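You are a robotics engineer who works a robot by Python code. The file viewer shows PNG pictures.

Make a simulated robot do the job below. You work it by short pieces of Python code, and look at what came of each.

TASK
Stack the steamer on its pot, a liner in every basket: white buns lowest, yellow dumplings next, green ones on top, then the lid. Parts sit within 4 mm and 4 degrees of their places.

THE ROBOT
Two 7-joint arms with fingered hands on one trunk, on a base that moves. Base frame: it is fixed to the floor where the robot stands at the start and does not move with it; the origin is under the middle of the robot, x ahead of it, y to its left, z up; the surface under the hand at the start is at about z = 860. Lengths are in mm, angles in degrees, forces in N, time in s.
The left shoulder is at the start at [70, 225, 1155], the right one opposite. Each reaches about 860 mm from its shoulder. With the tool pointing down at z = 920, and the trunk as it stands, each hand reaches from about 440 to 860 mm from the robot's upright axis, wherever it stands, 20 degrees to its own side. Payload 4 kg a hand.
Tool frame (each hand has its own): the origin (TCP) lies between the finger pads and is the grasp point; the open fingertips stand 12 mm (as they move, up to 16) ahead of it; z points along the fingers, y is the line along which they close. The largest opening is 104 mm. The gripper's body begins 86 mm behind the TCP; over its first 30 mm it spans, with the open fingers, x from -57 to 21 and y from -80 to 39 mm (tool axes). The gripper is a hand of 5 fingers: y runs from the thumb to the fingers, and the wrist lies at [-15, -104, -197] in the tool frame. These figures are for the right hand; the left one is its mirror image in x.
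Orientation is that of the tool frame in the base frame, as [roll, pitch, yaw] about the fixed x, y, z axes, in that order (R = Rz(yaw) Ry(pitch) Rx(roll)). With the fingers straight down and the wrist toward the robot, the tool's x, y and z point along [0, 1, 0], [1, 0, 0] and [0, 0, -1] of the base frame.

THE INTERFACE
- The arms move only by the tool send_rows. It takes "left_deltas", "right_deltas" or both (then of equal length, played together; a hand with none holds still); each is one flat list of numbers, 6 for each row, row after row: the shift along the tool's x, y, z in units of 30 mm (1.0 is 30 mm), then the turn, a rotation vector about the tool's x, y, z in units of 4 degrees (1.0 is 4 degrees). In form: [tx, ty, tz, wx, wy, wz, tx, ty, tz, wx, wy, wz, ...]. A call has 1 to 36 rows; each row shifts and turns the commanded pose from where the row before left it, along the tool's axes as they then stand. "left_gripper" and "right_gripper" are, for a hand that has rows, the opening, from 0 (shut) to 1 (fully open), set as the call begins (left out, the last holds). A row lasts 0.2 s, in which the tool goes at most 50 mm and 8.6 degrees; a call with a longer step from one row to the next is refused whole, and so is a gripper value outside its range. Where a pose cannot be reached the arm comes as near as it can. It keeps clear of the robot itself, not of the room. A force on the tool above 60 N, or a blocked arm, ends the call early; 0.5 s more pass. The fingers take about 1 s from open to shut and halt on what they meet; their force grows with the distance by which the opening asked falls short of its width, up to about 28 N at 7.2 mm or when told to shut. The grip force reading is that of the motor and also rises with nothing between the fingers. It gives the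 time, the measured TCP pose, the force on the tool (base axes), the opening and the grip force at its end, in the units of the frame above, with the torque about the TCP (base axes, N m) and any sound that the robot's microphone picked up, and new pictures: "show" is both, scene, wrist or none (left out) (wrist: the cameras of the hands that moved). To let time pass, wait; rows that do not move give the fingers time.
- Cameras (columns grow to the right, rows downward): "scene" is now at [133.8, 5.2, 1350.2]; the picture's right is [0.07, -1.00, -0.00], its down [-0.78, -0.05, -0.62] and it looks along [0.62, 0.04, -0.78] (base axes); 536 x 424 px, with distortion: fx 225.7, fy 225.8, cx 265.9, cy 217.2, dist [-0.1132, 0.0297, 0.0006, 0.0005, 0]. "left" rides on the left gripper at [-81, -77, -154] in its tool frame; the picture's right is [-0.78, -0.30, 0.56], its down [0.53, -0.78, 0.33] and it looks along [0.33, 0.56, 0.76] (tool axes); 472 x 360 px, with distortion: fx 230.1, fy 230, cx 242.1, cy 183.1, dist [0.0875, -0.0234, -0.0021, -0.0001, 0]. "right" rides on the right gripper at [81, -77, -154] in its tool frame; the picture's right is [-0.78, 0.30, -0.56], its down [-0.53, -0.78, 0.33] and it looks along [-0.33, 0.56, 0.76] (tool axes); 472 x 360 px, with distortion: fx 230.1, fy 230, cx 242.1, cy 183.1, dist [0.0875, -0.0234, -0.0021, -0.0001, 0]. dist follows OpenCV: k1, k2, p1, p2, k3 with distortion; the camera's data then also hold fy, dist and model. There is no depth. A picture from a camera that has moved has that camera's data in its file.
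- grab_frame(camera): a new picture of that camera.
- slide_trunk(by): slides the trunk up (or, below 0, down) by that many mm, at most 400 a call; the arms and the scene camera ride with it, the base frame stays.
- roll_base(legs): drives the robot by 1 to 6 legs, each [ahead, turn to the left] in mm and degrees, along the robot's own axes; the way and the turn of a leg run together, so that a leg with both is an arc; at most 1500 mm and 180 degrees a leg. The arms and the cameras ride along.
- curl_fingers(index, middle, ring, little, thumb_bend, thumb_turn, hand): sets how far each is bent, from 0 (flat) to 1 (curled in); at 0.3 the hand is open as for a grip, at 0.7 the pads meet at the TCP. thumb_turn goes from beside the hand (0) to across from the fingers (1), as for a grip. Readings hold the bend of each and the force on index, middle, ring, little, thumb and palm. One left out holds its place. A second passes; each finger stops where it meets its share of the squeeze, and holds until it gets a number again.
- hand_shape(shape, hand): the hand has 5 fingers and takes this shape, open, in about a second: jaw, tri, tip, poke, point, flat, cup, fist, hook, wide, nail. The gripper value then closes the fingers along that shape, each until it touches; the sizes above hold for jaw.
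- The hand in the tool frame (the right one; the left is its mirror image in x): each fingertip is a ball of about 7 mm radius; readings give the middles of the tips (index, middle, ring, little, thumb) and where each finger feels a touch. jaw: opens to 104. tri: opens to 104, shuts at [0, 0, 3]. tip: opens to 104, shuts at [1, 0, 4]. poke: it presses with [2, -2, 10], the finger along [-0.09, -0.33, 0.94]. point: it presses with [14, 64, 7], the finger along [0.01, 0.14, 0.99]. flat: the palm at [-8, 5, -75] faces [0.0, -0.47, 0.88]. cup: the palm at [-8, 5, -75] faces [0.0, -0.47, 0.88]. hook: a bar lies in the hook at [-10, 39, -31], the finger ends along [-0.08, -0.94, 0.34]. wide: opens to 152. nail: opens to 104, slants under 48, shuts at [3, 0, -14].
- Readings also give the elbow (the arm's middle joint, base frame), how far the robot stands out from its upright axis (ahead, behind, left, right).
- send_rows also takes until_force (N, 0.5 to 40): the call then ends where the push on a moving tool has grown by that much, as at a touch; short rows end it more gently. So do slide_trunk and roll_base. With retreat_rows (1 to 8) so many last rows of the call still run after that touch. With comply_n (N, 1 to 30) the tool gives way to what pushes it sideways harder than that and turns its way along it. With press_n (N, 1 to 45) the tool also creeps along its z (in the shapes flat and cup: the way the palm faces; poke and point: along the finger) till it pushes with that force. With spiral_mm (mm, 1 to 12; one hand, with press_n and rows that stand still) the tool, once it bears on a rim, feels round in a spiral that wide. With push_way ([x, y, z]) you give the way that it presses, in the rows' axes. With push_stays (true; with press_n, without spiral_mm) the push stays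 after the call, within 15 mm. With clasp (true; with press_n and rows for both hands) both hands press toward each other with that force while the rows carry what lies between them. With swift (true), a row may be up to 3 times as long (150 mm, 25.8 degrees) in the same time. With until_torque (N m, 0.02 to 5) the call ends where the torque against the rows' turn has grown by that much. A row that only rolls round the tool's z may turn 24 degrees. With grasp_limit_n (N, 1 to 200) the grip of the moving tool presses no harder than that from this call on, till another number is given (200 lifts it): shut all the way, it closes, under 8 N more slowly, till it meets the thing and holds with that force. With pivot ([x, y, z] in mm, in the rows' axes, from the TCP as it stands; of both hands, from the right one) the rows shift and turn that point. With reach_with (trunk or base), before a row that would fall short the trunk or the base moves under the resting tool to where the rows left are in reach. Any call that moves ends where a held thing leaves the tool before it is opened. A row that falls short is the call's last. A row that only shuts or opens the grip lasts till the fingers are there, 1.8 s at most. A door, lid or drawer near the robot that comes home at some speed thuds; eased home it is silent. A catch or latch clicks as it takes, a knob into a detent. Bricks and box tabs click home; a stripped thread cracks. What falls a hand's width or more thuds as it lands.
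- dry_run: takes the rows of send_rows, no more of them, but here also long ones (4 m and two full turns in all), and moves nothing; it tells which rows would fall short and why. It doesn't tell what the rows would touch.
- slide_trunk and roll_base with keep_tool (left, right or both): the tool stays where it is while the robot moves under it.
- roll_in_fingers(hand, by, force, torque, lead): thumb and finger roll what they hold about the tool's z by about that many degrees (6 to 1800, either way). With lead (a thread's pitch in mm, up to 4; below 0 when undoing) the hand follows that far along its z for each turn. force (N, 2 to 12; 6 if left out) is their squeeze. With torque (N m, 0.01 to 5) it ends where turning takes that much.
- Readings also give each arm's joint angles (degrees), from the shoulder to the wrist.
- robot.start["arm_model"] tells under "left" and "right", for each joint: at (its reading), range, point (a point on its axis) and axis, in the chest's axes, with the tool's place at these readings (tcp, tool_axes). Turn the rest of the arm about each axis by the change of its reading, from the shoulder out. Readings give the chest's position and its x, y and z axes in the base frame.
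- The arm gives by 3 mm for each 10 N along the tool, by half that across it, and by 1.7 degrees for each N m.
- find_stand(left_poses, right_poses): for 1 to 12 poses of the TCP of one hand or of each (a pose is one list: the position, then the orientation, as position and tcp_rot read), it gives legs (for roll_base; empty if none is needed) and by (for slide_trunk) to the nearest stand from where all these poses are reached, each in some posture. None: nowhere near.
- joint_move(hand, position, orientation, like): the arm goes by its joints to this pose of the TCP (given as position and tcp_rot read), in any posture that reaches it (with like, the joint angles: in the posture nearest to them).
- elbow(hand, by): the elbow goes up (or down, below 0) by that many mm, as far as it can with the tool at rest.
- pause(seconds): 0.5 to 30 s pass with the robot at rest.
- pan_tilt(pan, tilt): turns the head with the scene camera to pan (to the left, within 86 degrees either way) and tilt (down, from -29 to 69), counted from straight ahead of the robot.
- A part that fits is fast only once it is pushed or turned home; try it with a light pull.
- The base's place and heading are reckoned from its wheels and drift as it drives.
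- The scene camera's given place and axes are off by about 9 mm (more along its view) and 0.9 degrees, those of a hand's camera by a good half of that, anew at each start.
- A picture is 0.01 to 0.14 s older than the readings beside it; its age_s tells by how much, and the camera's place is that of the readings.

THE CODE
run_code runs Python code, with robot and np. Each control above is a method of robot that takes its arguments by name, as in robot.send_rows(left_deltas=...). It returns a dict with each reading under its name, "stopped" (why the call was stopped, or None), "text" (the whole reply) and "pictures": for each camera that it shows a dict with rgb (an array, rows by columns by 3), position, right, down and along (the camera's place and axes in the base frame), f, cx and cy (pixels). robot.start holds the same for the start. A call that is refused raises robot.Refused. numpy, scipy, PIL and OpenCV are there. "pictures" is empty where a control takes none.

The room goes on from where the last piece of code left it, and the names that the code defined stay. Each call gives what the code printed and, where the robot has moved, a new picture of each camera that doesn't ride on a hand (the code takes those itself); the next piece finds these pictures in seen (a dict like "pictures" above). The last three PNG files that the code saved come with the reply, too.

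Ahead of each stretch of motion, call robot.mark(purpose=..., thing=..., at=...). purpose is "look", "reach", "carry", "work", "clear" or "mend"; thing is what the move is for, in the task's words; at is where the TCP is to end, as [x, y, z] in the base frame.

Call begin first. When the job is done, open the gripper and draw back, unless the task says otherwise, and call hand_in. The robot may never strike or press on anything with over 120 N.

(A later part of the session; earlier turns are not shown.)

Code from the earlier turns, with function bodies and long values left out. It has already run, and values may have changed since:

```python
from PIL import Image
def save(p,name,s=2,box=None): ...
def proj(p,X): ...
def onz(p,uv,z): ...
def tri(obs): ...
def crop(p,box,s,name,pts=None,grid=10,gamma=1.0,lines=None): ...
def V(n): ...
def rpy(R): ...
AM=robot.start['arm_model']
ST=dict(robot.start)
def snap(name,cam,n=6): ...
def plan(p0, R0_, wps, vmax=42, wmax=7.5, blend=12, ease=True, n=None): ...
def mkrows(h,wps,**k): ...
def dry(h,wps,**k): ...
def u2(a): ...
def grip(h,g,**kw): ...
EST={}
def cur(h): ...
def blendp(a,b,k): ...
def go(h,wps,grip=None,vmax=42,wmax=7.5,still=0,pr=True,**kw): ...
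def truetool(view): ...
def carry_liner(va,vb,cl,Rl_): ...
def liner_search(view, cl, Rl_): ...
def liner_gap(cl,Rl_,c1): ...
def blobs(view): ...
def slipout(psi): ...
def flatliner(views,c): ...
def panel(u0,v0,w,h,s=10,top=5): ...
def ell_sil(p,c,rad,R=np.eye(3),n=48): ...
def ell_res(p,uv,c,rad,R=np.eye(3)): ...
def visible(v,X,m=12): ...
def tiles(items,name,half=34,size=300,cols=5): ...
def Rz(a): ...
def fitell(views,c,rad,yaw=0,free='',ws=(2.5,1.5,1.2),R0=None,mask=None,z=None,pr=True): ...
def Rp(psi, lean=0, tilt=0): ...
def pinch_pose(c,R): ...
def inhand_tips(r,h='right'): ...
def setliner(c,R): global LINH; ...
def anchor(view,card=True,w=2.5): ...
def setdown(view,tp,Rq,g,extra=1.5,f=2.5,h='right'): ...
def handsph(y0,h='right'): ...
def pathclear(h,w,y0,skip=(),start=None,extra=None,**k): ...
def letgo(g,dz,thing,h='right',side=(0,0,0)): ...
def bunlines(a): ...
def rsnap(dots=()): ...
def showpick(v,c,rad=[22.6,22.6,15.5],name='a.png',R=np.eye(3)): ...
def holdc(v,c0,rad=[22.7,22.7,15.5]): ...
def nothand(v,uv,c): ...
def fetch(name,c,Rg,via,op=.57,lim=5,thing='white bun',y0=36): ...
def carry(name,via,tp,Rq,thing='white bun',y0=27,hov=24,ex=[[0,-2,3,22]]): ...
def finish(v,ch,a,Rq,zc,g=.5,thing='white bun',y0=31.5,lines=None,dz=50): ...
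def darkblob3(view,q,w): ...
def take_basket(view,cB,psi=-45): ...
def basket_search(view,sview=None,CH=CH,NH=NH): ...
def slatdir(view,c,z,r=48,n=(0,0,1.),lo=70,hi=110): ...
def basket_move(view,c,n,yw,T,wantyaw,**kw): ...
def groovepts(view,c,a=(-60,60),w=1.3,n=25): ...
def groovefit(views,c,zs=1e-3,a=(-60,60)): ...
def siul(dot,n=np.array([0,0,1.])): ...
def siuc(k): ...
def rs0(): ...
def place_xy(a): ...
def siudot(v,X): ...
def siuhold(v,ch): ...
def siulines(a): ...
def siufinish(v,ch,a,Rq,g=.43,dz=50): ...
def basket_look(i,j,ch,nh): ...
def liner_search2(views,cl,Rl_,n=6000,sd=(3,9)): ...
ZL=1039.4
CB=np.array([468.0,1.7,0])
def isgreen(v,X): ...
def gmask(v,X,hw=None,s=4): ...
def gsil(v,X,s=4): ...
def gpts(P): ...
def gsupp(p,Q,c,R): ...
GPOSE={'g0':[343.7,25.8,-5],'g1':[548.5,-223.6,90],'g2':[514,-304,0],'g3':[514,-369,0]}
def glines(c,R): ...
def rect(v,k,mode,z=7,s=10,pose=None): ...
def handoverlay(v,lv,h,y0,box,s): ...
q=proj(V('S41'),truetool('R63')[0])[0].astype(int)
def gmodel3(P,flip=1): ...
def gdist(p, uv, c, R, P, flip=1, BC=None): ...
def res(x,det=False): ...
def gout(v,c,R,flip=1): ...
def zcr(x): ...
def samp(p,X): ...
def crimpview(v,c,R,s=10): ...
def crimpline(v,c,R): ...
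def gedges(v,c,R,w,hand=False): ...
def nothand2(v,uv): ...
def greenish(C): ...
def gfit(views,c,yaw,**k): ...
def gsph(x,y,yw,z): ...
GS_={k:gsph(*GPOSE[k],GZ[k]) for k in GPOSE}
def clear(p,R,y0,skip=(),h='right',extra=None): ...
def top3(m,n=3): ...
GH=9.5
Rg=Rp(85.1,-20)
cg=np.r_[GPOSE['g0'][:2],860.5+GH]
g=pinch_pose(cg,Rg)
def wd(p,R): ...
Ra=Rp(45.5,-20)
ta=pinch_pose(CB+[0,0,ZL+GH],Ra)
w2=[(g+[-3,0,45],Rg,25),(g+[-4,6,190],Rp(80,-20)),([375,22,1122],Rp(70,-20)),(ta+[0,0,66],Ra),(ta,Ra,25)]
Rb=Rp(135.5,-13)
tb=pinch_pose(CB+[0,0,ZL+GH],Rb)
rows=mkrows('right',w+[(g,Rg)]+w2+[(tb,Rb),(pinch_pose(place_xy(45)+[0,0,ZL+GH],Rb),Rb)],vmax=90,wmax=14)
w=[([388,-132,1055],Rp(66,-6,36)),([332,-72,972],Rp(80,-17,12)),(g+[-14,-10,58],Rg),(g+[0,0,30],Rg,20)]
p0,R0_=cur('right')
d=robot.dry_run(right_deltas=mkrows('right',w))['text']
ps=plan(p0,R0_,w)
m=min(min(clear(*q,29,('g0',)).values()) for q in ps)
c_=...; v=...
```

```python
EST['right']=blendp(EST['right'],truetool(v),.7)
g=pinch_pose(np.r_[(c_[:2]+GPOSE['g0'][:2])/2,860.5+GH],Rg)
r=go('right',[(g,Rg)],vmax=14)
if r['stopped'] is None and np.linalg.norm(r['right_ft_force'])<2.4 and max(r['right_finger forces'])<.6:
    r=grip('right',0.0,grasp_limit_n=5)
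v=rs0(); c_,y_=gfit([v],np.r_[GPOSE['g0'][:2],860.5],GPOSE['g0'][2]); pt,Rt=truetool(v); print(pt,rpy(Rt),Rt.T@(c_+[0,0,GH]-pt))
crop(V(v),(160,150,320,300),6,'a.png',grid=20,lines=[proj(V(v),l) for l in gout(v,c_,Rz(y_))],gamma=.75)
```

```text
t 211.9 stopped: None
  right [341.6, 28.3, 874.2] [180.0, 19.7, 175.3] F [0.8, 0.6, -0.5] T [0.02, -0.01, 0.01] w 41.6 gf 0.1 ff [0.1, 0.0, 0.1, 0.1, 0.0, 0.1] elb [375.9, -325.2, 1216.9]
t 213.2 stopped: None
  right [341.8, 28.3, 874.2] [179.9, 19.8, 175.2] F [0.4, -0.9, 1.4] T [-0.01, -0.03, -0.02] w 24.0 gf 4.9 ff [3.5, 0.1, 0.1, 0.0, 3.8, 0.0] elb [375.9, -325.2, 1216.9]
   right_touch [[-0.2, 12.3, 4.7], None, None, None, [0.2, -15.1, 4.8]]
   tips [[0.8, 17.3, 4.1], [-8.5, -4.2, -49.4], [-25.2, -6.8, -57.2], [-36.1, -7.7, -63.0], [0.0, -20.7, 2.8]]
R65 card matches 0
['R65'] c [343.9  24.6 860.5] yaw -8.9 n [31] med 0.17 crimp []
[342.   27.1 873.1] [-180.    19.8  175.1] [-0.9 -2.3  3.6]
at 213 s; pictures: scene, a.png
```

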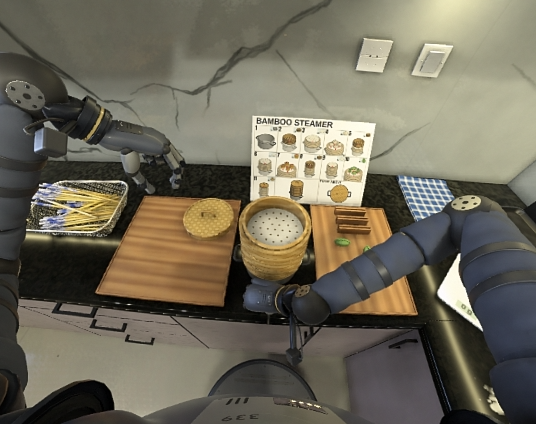

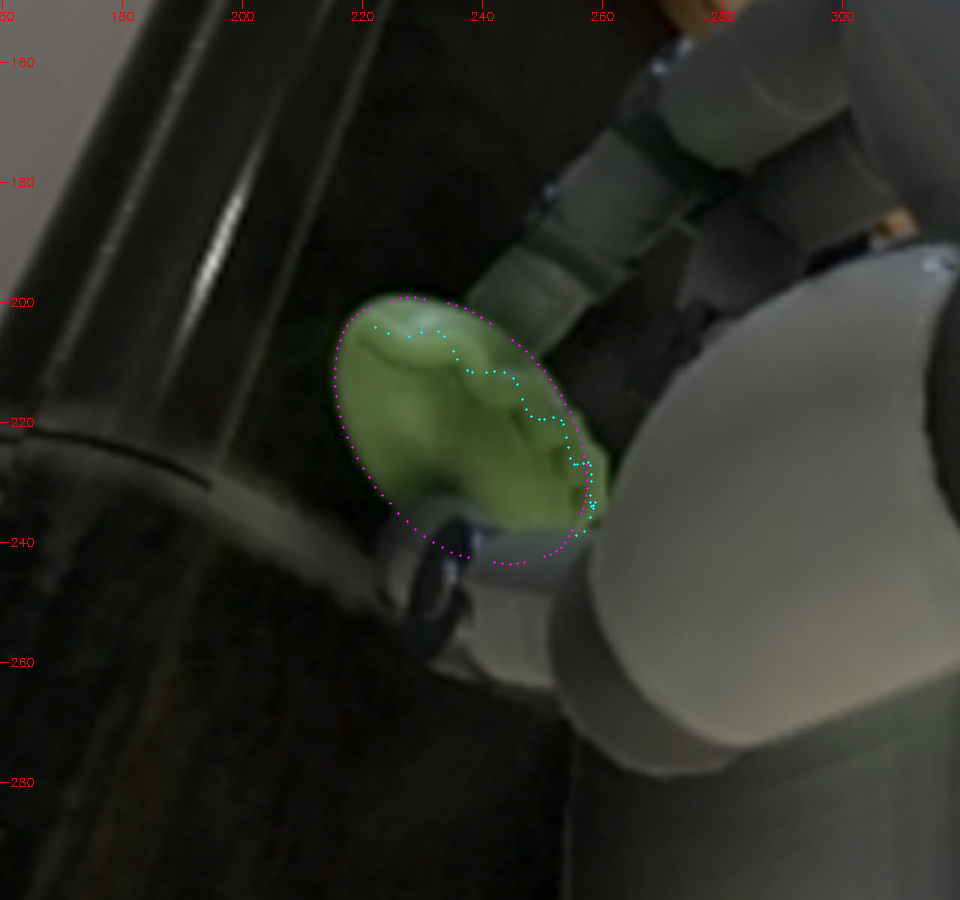

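```python
chg=Rt.T@(c_-pt); Rgh=Rt.T@Rz(y_)
robot.mark(purpose='carry',thing='green dumpling',at=ta.tolist())
p0,R0_=cur('right'); r=go('right',[(p0+[-3,0,28],R0_)],vmax=14); print(r['right_fingertips'])
va=v; v=rs0()
a=crop(V(va),(190,180,280,270),7,None,grid=10,gamma=.75); b=crop(V(v),(190,180,280,270),7,None,grid=10,gamma=.75)
Image.fromarray(np.hstack([a,b])).save('a.png')
```

```text
t 214.5 stopped: None
  right [338.4, 27.2, 903.4] [179.9, 19.9, 175.2] F [-0.2, -0.1, -0.5] T [0.0, -0.02, -0.02] w 23.9 gf 5.1 ff [3.5, 0.0, 0.1, 0.0, 3.6, 0.0] elb [378.4, -330.8, 1233.1]
   right_touch [[0.8, 11.1, 4.6], None, None, None, [1.0, -15.0, 5.0]]
[[0.8, 17.3, 4.1], [-8.0, -2.7, -56.9], [-25.6, -6.2, -63.7], [-36.5, -6.3, -68.9], [0.0, -20.7, 2.8]]
R66 card matches 0
at 214 s; pictures: scene, a.png
```

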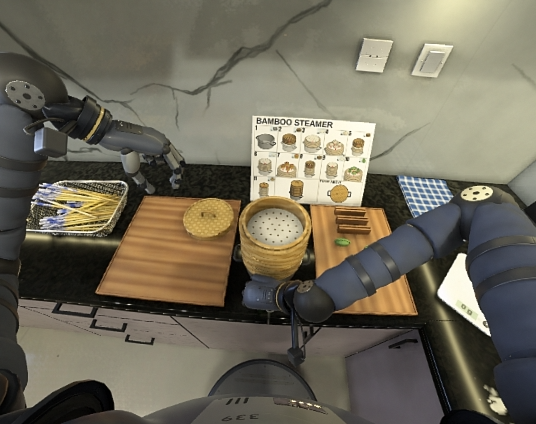

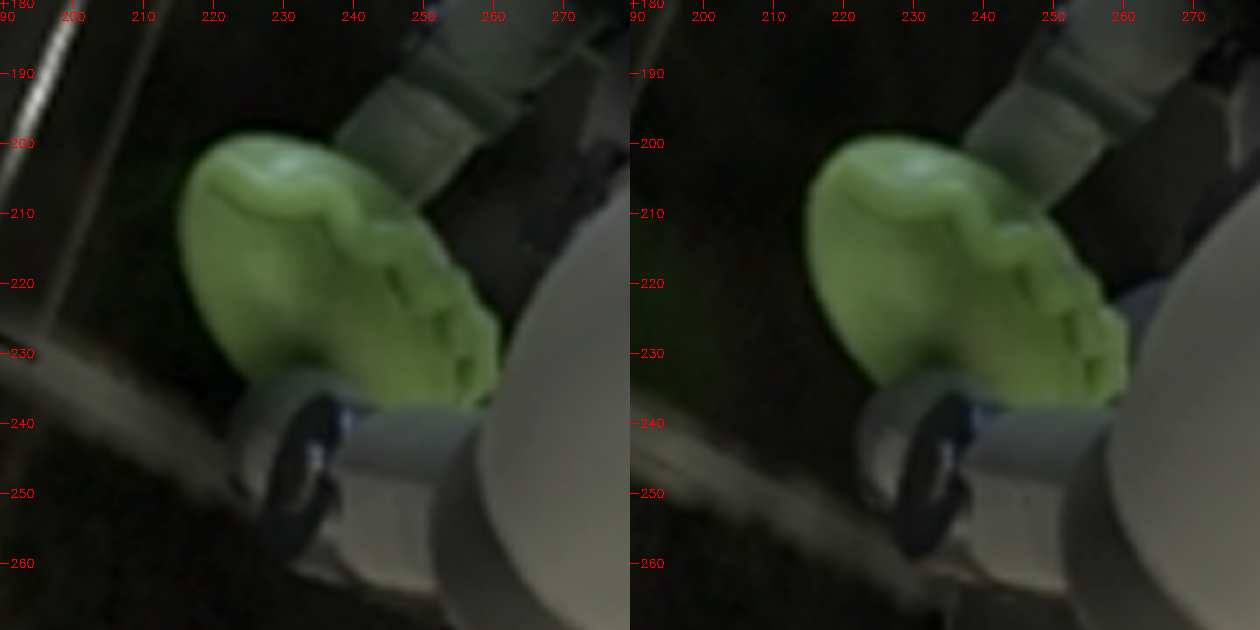

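```python
Ra=Rp(47,-20); ta=CB+3*u2(45)+[0,0,ZL]-Ra@chg; print(ta,chg)
GEX=[[x*.94,-2,3.3-x*.34,r_] for x,r_ in ((-19,8.5),(-10,13),(0,14.5),(10,13),(19,8.5))]
w2=[([334,30,1060],Rp(80,-20)),([352,28,1112],Rp(74,-20)),([410,15,1122],Rp(60,-20)),(ta+[0,0,58],Ra),(ta+[0,0,12],Ra,22)]
p0,R0_=cur('right'); print([round(wd(*q)) for q in plan(p0,R0_,w2,vmax=36)]); GS_.pop('g0',None)
pathclear('right',w2,20,extra=GEX,vmax=36)
m=min(min(clear(*q,20,extra=GEX).values()) for q in plan(p0,R0_,w2,vmax=36))
d=robot.dry_run(right_deltas=mkrows('right',w2,vmax=36))['text']; print(d[:200])
if 'every row is in reach' in d and m>9:
    r=go('right',w2,vmax=36)
    v=rsnap(); pt,Rt=truetool(v); print(pt,ta)
    b=crop(V(v),(190,180,280,270),7,None,grid=10,gamma=.75); Image.fromarray(np.hstack([a,b])).save('a.png'); save(V(v),'b.png',2)
```

```text
[ 470.1    6.9 1052. ] [ 2.3 -2.3 12.6]
[313, 293, 276, 263, 256, 258, 270, 290, 314, 339, 348, 349, 349]
13 rows; nearest [('stack', (13.7, 5)), ('handle', (84.8, 0)), ('g1', (260.4, 12)), ('rack', (279.3, 12))]
every row is in reach
right fingertips at the last pose, as now bent (base frame): [[483.0, 18.0, 1060.0], [459.0, 12.0, 1120.0], [467.0, 1.0, 1132.0], [474.0, -6.0, 1141.0], [457.0, -10.0, 1061.0]]
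t 217.6 stopped: None
  right [469.0, 6.1, 1063.5] [-180.0, 19.9, 137.4] F [0.6, 0.5, -0.6] T [-0.02, -0.01, 0.02] w 23.4 gf 4.8 ff [3.4, 0.0, 0.0, 0.1, 3.6, 0.0] elb [369.7, -319.2, 1381.6]
   right_touch [[-0.2, 11.8, 4.8], None, None, None, [-0.5, -14.7, 4.6]]
R67 card matches 9
R67 adj [0.51, 0.79, -1.16, 0.12, 0.11, 0.08] holes 15 med 0.07
[ 469.1    6.7 1063.9] [ 470.1    6.9 1052. ]
at 218 s; pictures: scene, a.png, b.png
```

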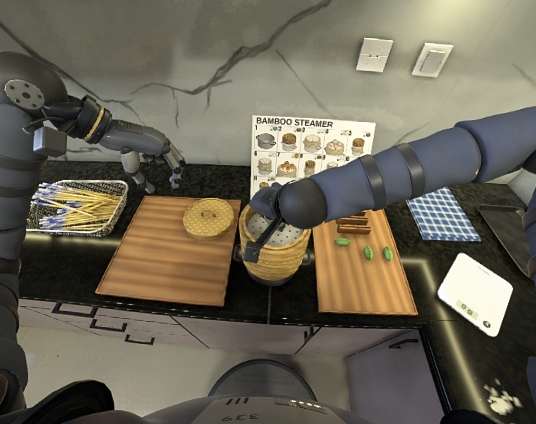

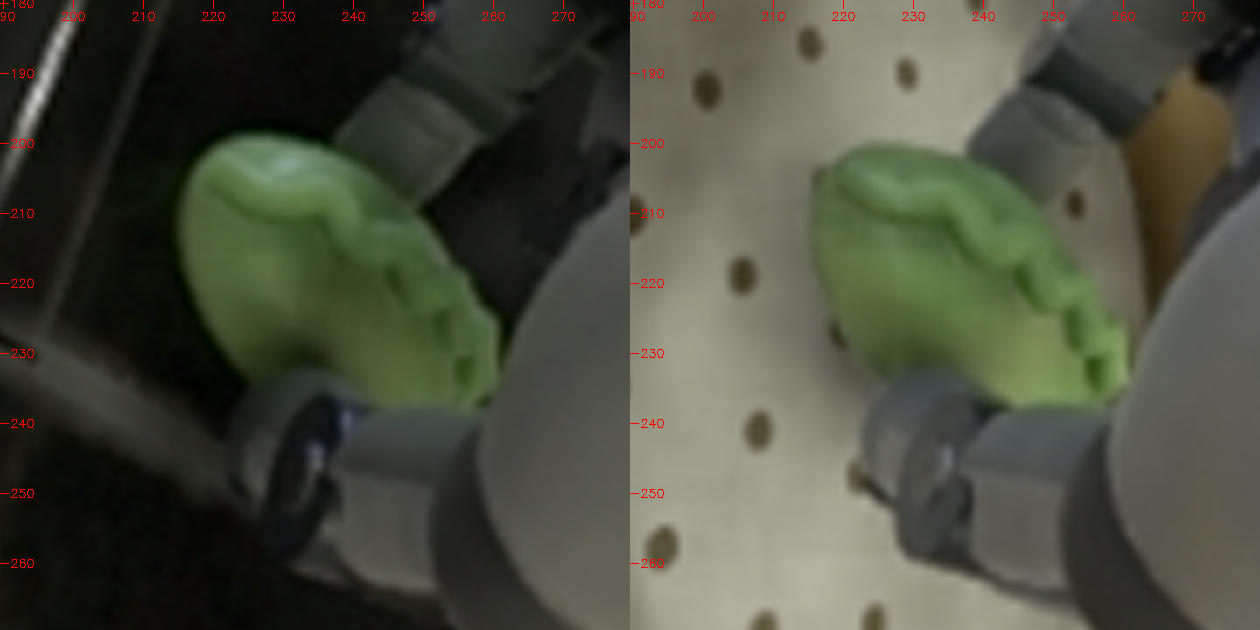

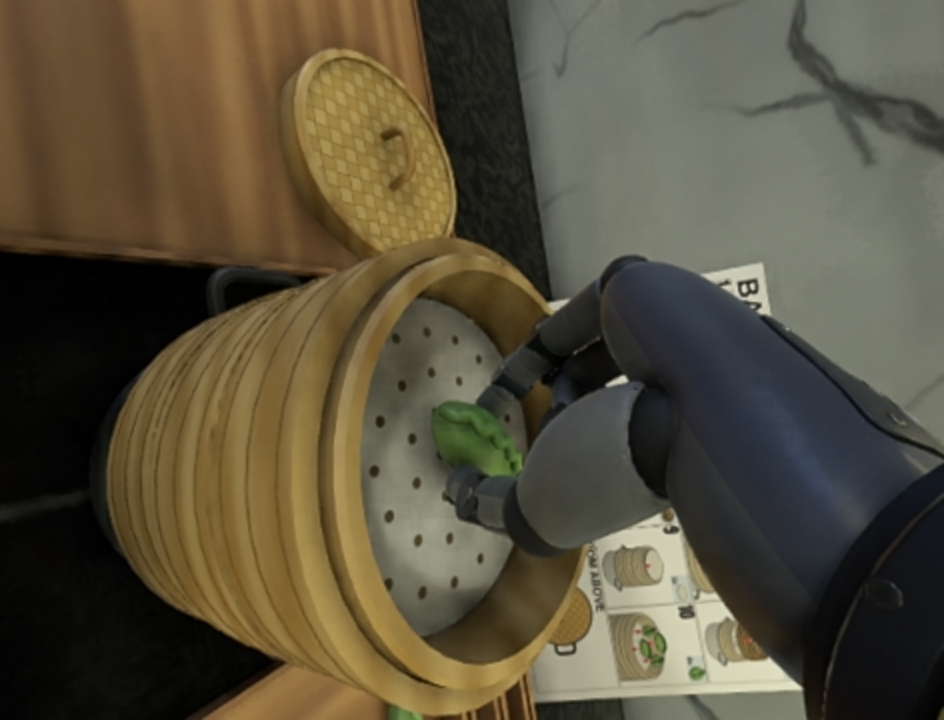

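```python
def ov(v,L): return crop(V(v),(0,0,472,200),2,None,grid=50,lines=[proj(V(v),l) for l in L])
A=crop(V('R34'),(0,0,472,200),3,None,grid=20); B=crop(V('R59'),(0,0,472,200),3,None,grid=20)
Image.fromarray(np.vstack([A,B])).save('a.png')
A=crop(V('R63'),(0,0,472,200),3,None,grid=20); B=crop(V('R38'),(0,0,472,200),3,None,grid=20)
Image.fromarray(np.vstack([A,B])).save('b.png')
print(ST['right_joint angles'],[j['range'] for j in AM['right']['joints']] if 'joints' in AM['right'] else AM['right'])
```

```text
[109.0, 19.4, -114.7, 121.4, 50.4, -61.2, 64.2] {'at': [82.62, 63.77, -26.61, 104.75, 76.79, -115.17, 27.61], 'range': [[-66.0, 170.0], [-23.0, 147.0], [-147.0, 147.0], [2.0, 144.0], [-164.0, 164.0], [-115.0, 115.0], [-172.0, 172.0]], 'point': [[69.8, -154.9, 0.1], [69.8, -224.9, 0.1], [113.2, -313.7, -5.5], [224.7, -516.9, -1.8], [273.9, -491.6, 82.9], [355.0, -403.1, 256.2], [388.1, -403.1, 212.2]], 'axis': [[0.0, -1.0, 0.0001], [-0.1282, -0.0001, -0.9918], [0.4383, -0.897, -0.0565], [-0.738, -0.3951, 0.547], [0.3846, 0.4199, 0.8221], [0.3712, -0.8857, 0.2787], [0.6014, 0.0006, -0.7989]], 'slides': [False, False, False, False, False, False, False], 'tcp': [459.3, -388.0, 58.9], 'tool_axes': [[-0.0011, 1.0, 0.0], [1.0, 0.0011, -0.0005], [-0.0005, 0.0, -1.0]]}
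at 218 s; pictures: a.png, b.png
```

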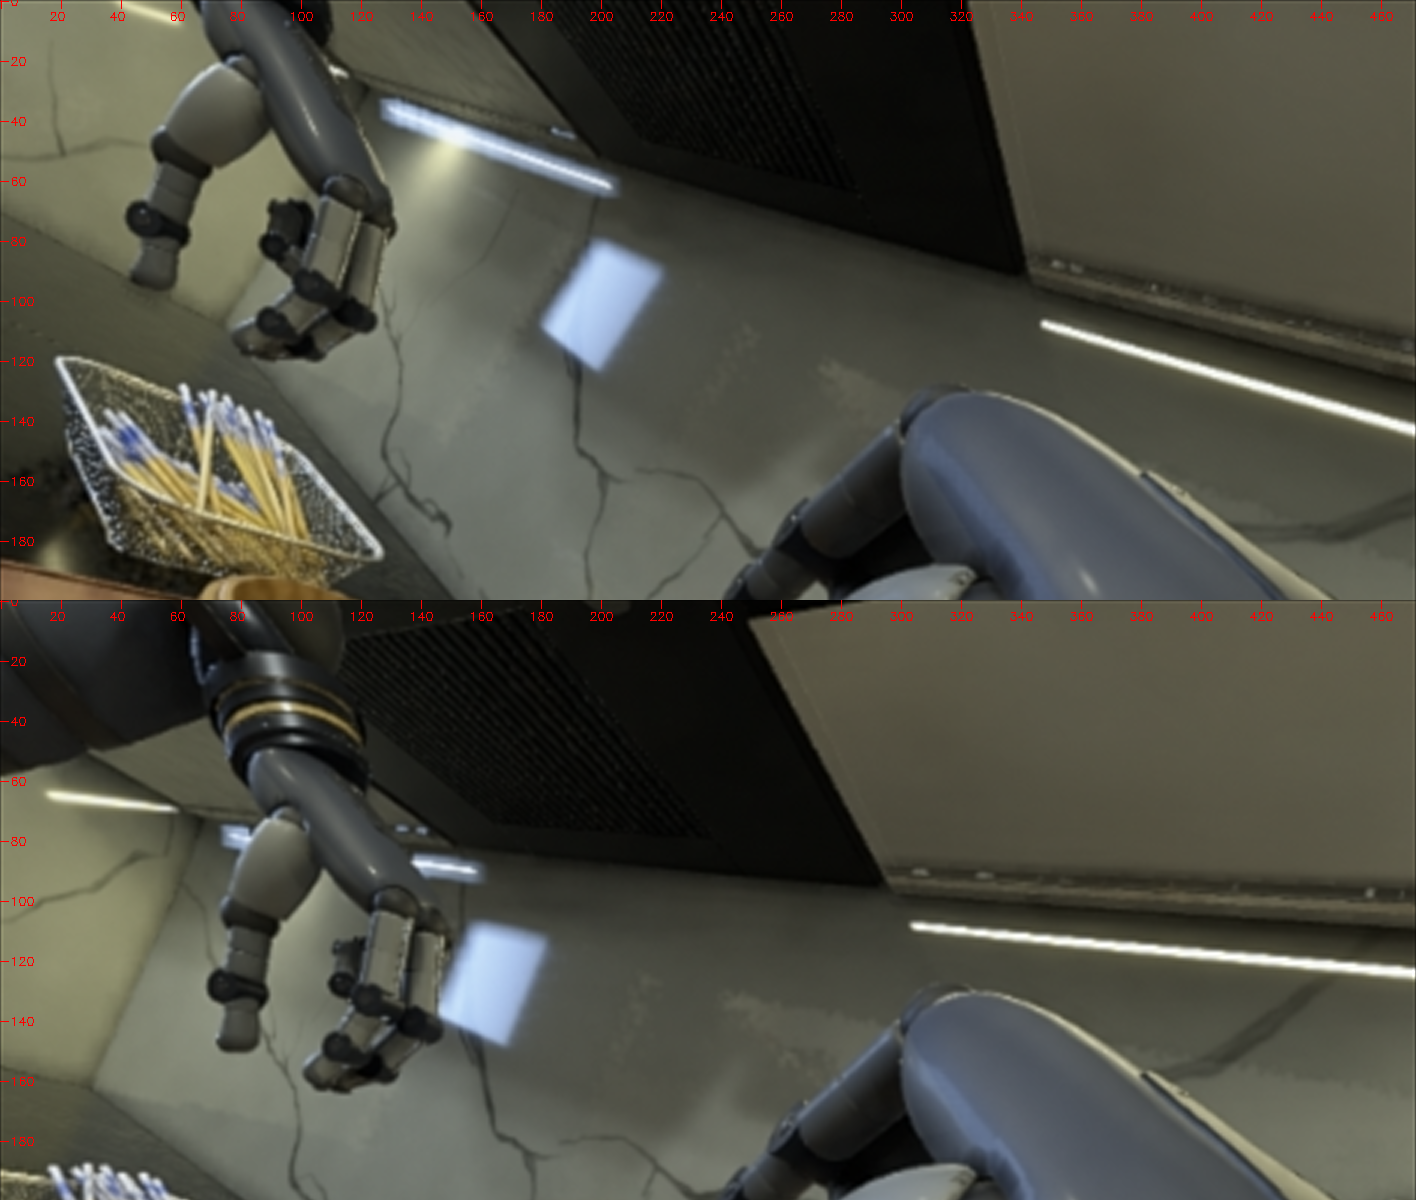

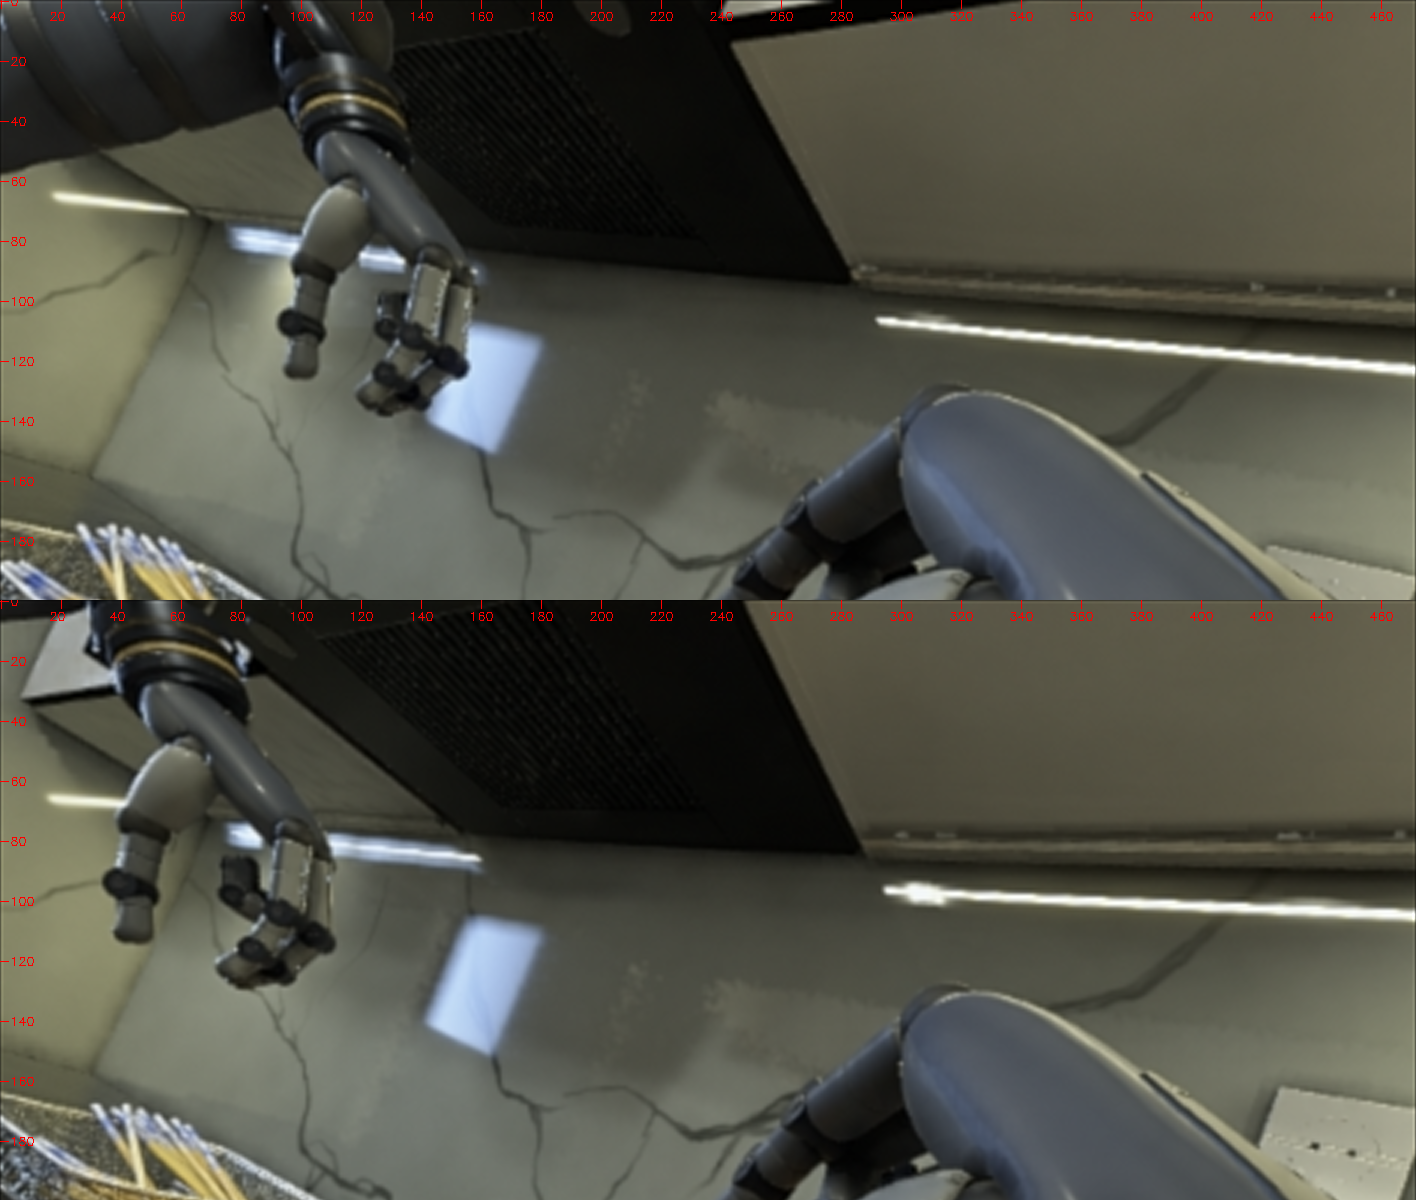

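```python
back=tri([(V('R34'),np.array([341,91.5])),(V('R59'),np.array([294,95.])),(V('R63'),np.array([283,94.])),(V('R38'),np.array([286.5,84.5]))]); print('hood back corner',back)
bz=(back[0] if isinstance(back,tuple) else back)[2]
print('cabinet front corner',onz(V('R63'),np.array([243.5,14.]),bz),onz(V('R59'),np.array([249,6.]),bz))
sh=np.array([70,-225,1284.]); el=np.array(ST['right_elbow']); wr_=pt+Rt@[-15,-104,-197]; print(np.linalg.norm(el-sh),np.linalg.norm(el-wr_))
for R_ in (Rp(90,-17),Rp(135.5,-13)):
    w_=pinch_pose(CB+[0,0,ZL+GH],R_)+R_@[-15,-104,-197]; a_=w_-sh; d_=np.linalg.norm(a_); L1_,L2_=np.linalg.norm(el-sh),np.linalg.norm(el-wr_); t_=(L1_**2-L2_**2+d_**2)/2/d_
    print(w_,'elbow circle centre',sh+a_/d_*t_,'radius',np.sqrt(L1_**2-t_**2))
```

```text
hood back corner (array([ 924.6,  228.7, 1556.6]), [array([-0.5,  0.2]), array([0.1, 0.1]), array([0.6, 0. ]), array([-0.3, -0.4])])
cabinet front corner [[ 608.3  217.6 1556.6]] [[ 606.3  218.1 1556.6]]
328.9673084061697 312.2211513146391
[ 423.8 -101.5 1244.8] elbow circle centre [ 260.3 -158.6 1262.9] radius 259.1536788928546
[ 520.3  -92.3 1247.4] elbow circle centre [ 306.  -155.5 1264.8] radius 217.48918588552885
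at 218 s; pictures: none, as the robot has not moved
```

```python
r=setdown(v,ta,Ra,0,extra=1.0)
v=rsnap(); pt,Rt=truetool(v); cg=pt+Rt@chg; print('at',cg); EST['right']=blendp(EST['right'],(pt,Rt),.7)
assert cg[2]<ZL+1.8
snap('L40','left'); anchor('L40')
c_,y_=gfit([v,'L40'],np.r_[cg[:2],ZL],137.)
robot.mark(purpose='reach',thing='green dumpling',at=(c_+[0,0,13]).tolist())
r=grip('right',.42)
v=rsnap(); snap('L41','left'); anchor('L41'); snap('S42','scene'); anchor('S42')
c_,y_=gfit([v],c_,y_); gfit(['L41'],c_,y_)
a=crop(V(v),(170,160,290,280),6,None,grid=10,gamma=.75,lines=[proj(V(v),l) for l in gout(v,c_,Rz(y_))])
q=proj(V('L41'),c_)[0].astype(int); b=crop(V('L41'),(q[0]-40,q[1]-45,q[0]+40,q[1]+35),9,None,grid=10,gamma=.75,lines=[proj(V('L41'),l) for l in gout('L41',c_,Rz(y_))])
Image.fromarray(np.hstack([a,b])).save('a.png')
```

```text
move [  0.9   0.3 -11.9]
t 219.1 stopped: stopped in row 4 (right hand): the force on the tool changed by as much as was asked; the commanded pose now lies on the row's line, as far along as the tool got
  right [470.8, 7.9, 1053.0] [179.9, 20.0, 137.0] F [0.0, -1.0, 0.4] T [0.01, 0.0, 0.01] w 22.4 gf 4.8 ff [3.9, 0.0, 0.0, 0.0, 4.4, 0.1] elb [376.6, -315.7, 1373.0]
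   right_touch [[0.1, 12.8, 5.1], None, None, None, [0.0, -14.7, 4.8]]
R68 card matches 7
R68 adj [1.61, 1.04, -0.59, 0.21, 0.11, 0.01] holes 16 med 0.08
at [ 470.5    4.2 1041.3]
Traceback (most recent call last):
  File "code147", line 4, in <module>
    assert cg[2]<ZL+1.8
           ^^^^^^^^^^^^
AssertionError
at 219 s; pictures: scene
```

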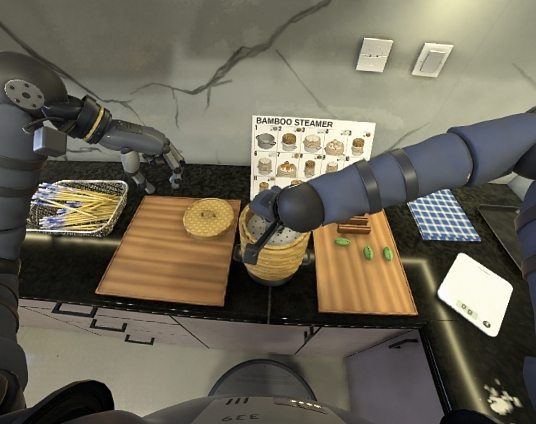

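```python
robot.mark(purpose='reach',thing='green dumpling',at=[470,4,1053])
r=grip('right',.42)
v=rsnap(); snap('L41','left'); anchor('L41'); snap('S42','scene'); anchor('S42')
c_,y_=gfit([v],np.r_[cg[:2],ZL],137.); gfit(['L41'],c_,y_)
a=crop(V(v),(170,160,290,280),6,None,grid=10,gamma=.75,lines=[proj(V(v),l) for l in gout(v,c_,Rz(y_))])
q=proj(V('L41'),c_)[0].astype(int); b=crop(V('L41'),(q[0]-40,q[1]-45,q[0]+40,q[1]+35),9,None,grid=10,gamma=.75,lines=[proj(V('L41'),l) for l in gout('L41',c_,Rz(y_))])
Image.fromarray(np.hstack([a,b])).save('a.png')
```

```text
t 220.8 stopped: None
  right [472.2, 6.7, 1052.5] [179.9, 20.0, 137.0] F [-0.4, 0.1, -0.2] T [-0.01, 0.0, -0.05] w 42.8 gf 0.1 ff [0.0, 0.0, 0.0, 0.0, 0.0, 0.0] elb [376.0, -316.8, 1372.9]
   tips [[-0.2, 28.8, 3.9], [-9.1, -3.8, -47.2], [-25.0, -6.8, -55.8], [-36.5, -7.8, -61.9], [-0.1, -29.9, 2.7]]
R69 card matches 7
R69 adj [1.15, 1.26, -0.78, 0.18, 0.1, 0.01] holes 13 med 0.09
L41 card matches 41
L41 adj [0.35, -0.08, 0.4, -0.07, 0.21, -0.05] holes 5 med 0.04
S42 card matches 42
S42 adj [-0.2, 0.07, -0.07, 0.01, 0.01, 0.03] holes 2 med 0.05
['R69'] c [ 472.7    3.6 1039.4] yaw 134.6 n [43] med 0.19 crimp []
['L41'] c [ 472.     3.  1039.4] yaw 135.7 n [55] med 0.15 crimp []
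at 221 s; pictures: scene, a.png
```

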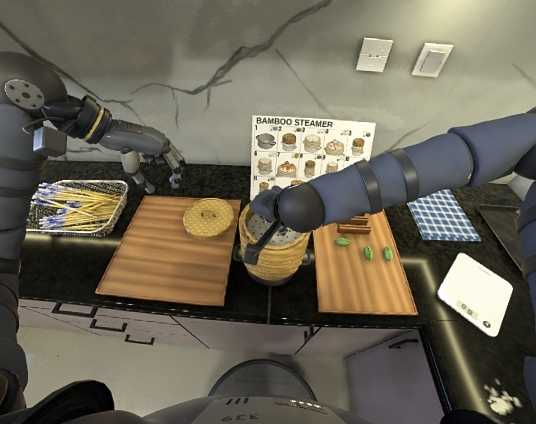

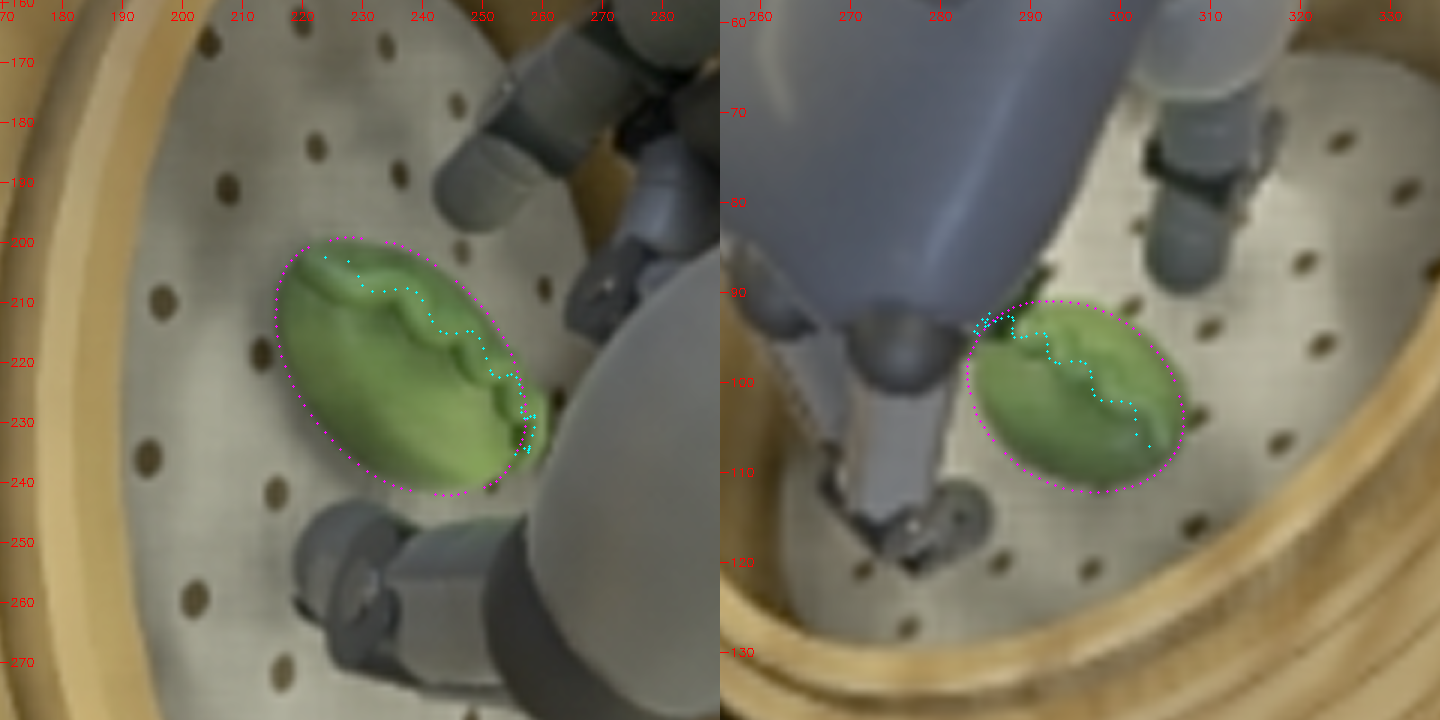

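```python
cg=np.array([472.3,3.3,ZL]); yg=135.3; EST['right']=blendp(EST['right'],truetool(v),.6)
GH=9.2; TIPC=np.array([0,-1.0,3.3])
Rb=Rp(yg,-13); tb=pinch_pose(cg+[0,0,GH],Rb); GS_['g0']=gsph(*cg[:2],yg,ZL)
p0,R0_=cur('right')
w=[(p0+[0,0,14],Rp(60,-19)),(tb+[0,0,20],Rp(110,-15)),(tb+[0,0,13],Rb)]
pathclear('right',w,38.5); d=robot.dry_run(right_deltas=mkrows('right',w))['text']; assert 'every row is in reach' in d
robot.mark(purpose='reach',thing='green dumpling',at=tb.tolist())
r=go('right',w,grip=.6); print(r['right_fingertips'])
def look3(n=[42,43]):
    v=rsnap(); l='L%d'%n[0]; s='S%d'%n[1]; n[0]+=1; n[1]+=1; snap(l,'left'); anchor(l); snap(s,'scene'); anchor(s); return v,l,s
def gshow(v,l,c,yw,name='a.png',R0=np.eye(3)):
    a=crop(V(v),(170,160,290,280),6,None,grid=10,gamma=.75,lines=[proj(V(v),q) for q in gout(v,c,Rz(yw)@R0)])
    q=proj(V(l),c)[0].astype(int); b=crop(V(l),(q[0]-40,q[1]-45,q[0]+40,q[1]+35),9,None,grid=10,gamma=.75,lines=[proj(V(l),q) for q in gout(l,c,Rz(yw)@R0)])
    Image.fromarray(np.hstack([a,b])).save(name)
v,l,s=look3()
c_,y_=gfit([v],cg,yg); gfit([l],cg,yg); gfit([s],cg,yg); gshow(v,l,c_,y_); pt,Rt=truetool(v); print(pt,rpy(Rt),Rt.T@(c_+[0,0,GH+13]-pt))
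```

```text
14 rows; nearest [('stack', (5.4, 0)), ('g0', (8.0, 13)), ('handle', (128.0, 0)), ('g1', (246.3, 12))]
t 224.1 stopped: None
  right [472.0, 3.4, 1063.3] [179.8, 13.0, -134.7] F [0.0, -0.3, 0.3] T [-0.03, -0.05, -0.01] w 63.8 gf 0.0 ff [0.0, 0.0, 0.0, 0.0, 0.1, 0.1] elb [374.6, -357.1, 1302.3]
[[-0.3, 37.4, 3.1], [-9.1, -3.8, -47.2], [-24.7, -7.0, -55.0], [-36.1, -8.9, -62.3], [0.1, -38.5, 3.6]]
R70 card matches 0
R70 adj [0.2, -0.85, -0.79, 0.06, 0.24, 0.03] holes 14 med 0.08
L42 card matches 39
L42 adj [0.47, -0.13, 0.51, -0.08, 0.2, -0.07] holes 5 med 0.04
S43 card matches 19
S43 adj [-0.1, 0.42, -0.33, 0.02, 0.02, -0.0] holes 5 med 0.06
['R70'] c [ 471.4    5.  1039.4] yaw 136.5 n [31] med 0.19 crimp []
['L42'] c [ 472.1    3.  1039.4] yaw 135.5 n [30] med 0.11 crimp []
['S43'] c [ 473.3    3.6 1039.4] yaw 134.6 n [26] med 0.1 crimp []
[ 470.8    2.6 1064.1] [ 179.9   13.2 -134.9] [-1.6  1.3  3. ]
at 224 s; pictures: scene, a.png
```

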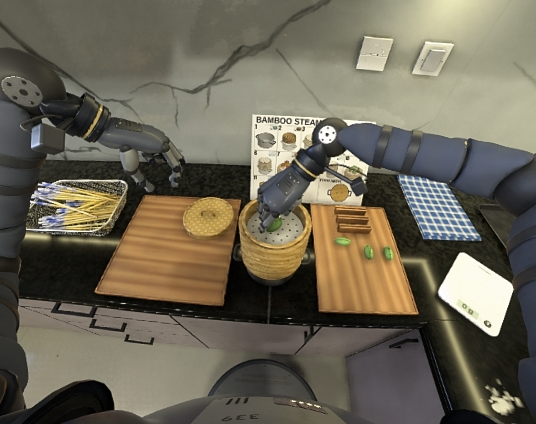

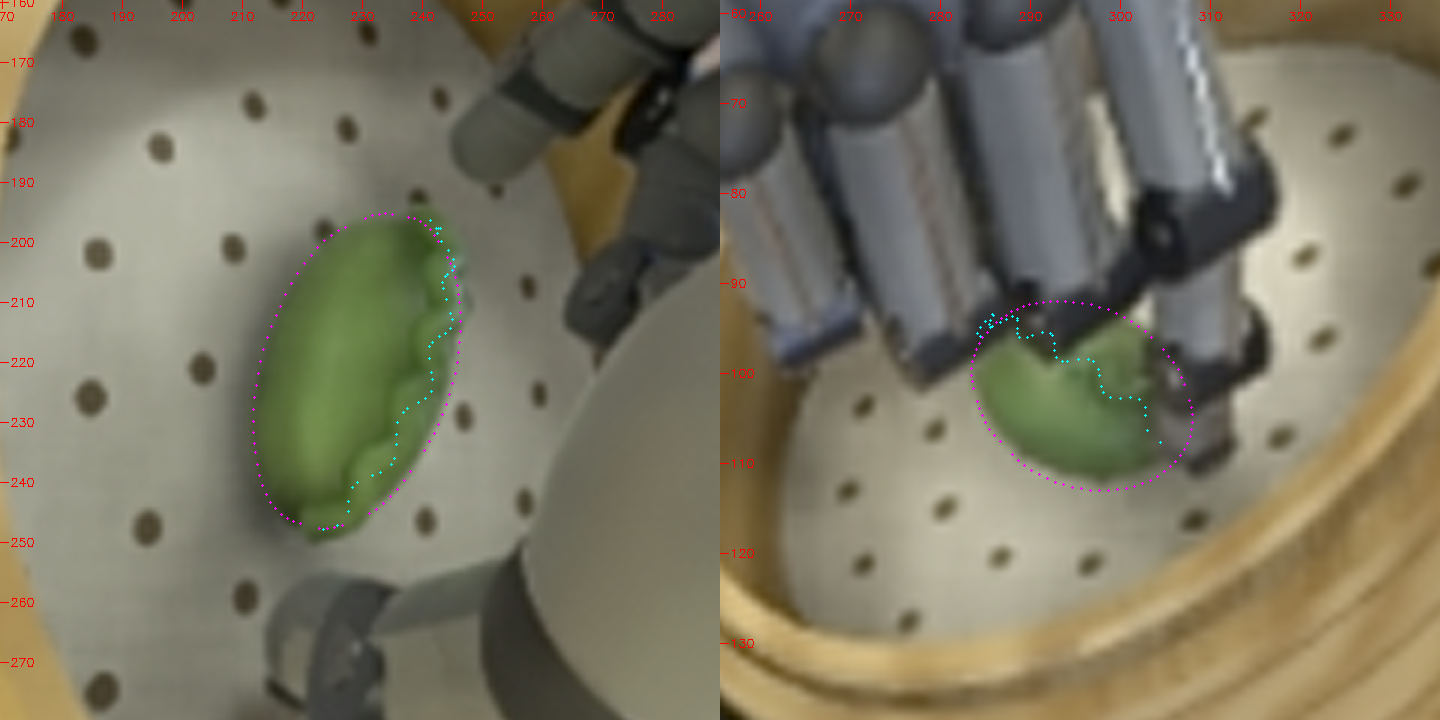

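```python
cg=np.array([471.8,4.0,ZL]); yg=135.6; Rb=Rp(yg,-13); tb=pinch_pose(cg+[0,0,GH],Rb)
EST['right']=blendp(EST['right'],truetool(v),.85); print(tb-cur('right')[0])
r=go('right',[(tb,Rb)],vmax=7)
assert r['stopped'] is None and np.linalg.norm(r['right_ft_force'])<2.4 and max(r['right_finger forces'])<.6
r=grip('right',0.0,grasp_limit_n=4)
v,l,s=look3()
c_,y_=gfit([v],cg,yg); gfit([l],cg,yg); gfit([s],cg,yg); gshow(v,l,c_,y_); pt,Rt=truetool(v); print(pt,rpy(Rt),Rt.T@(c_+[0,0,GH]-pt))
```

```text
[ -0.3   1.5 -12.4]
t 225.1 stopped: None
  right [470.6, 4.2, 1052.4] [-179.6, 12.5, -134.6] F [0.0, 0.3, 0.1] T [0.02, -0.02, 0.01] w 63.8 gf 0.1 ff [0.0, 0.0, 0.1, 0.1, 0.0, 0.0] elb [372.5, -354.9, 1299.9]
t 226.4 stopped: None
  right [470.7, 3.9, 1052.6] [-179.6, 12.5, -134.6] F [1.4, -0.6, 0.3] T [-0.01, 0.0, -0.02] w 44.1 gf 3.9 ff [2.5, 0.0, 0.0, 0.0, 2.5, 0.0] elb [371.5, -356.4, 1296.0]
   right_touch [[2.4, 21.9, 6.1], None, None, None, [0.0, -26.2, 4.9]]
   tips [[-0.8, 27.0, 3.8], [-8.5, -3.1, -48.6], [-24.8, -6.8, -56.5], [-35.9, -7.9, -62.5], [0.1, -32.3, 2.8]]
R71 card matches 0
R71 adj [-0.23, -0.24, -0.65, 0.09, 0.04, -0.07] holes 12 med 0.08
L43 card matches 40
L43 adj [0.53, 0.03, 0.51, -0.06, 0.19, -0.05] holes 3 med 0.04
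S44 card matches 20
S44 adj [-0.11, 0.5, -0.42, 0.02, 0.02, 0.01] holes 6 med 0.05
['R71'] c [ 472.     4.2 1039.4] yaw 137.6 n [30] med 0.25 crimp []
['L43'] c [ 474.2    0.5 1039.4] yaw 135.1 n [16] med 0.07 crimp []
['S44'] c [ 472.5    3.8 1039.4] yaw 128.5 n [25] med 0.12 crimp []
[ 470.6    4.1 1052.3] [-179.6   12.6 -134.8] [-0.2 -0.9  3.9]
at 226 s; pictures: scene, a.png
```

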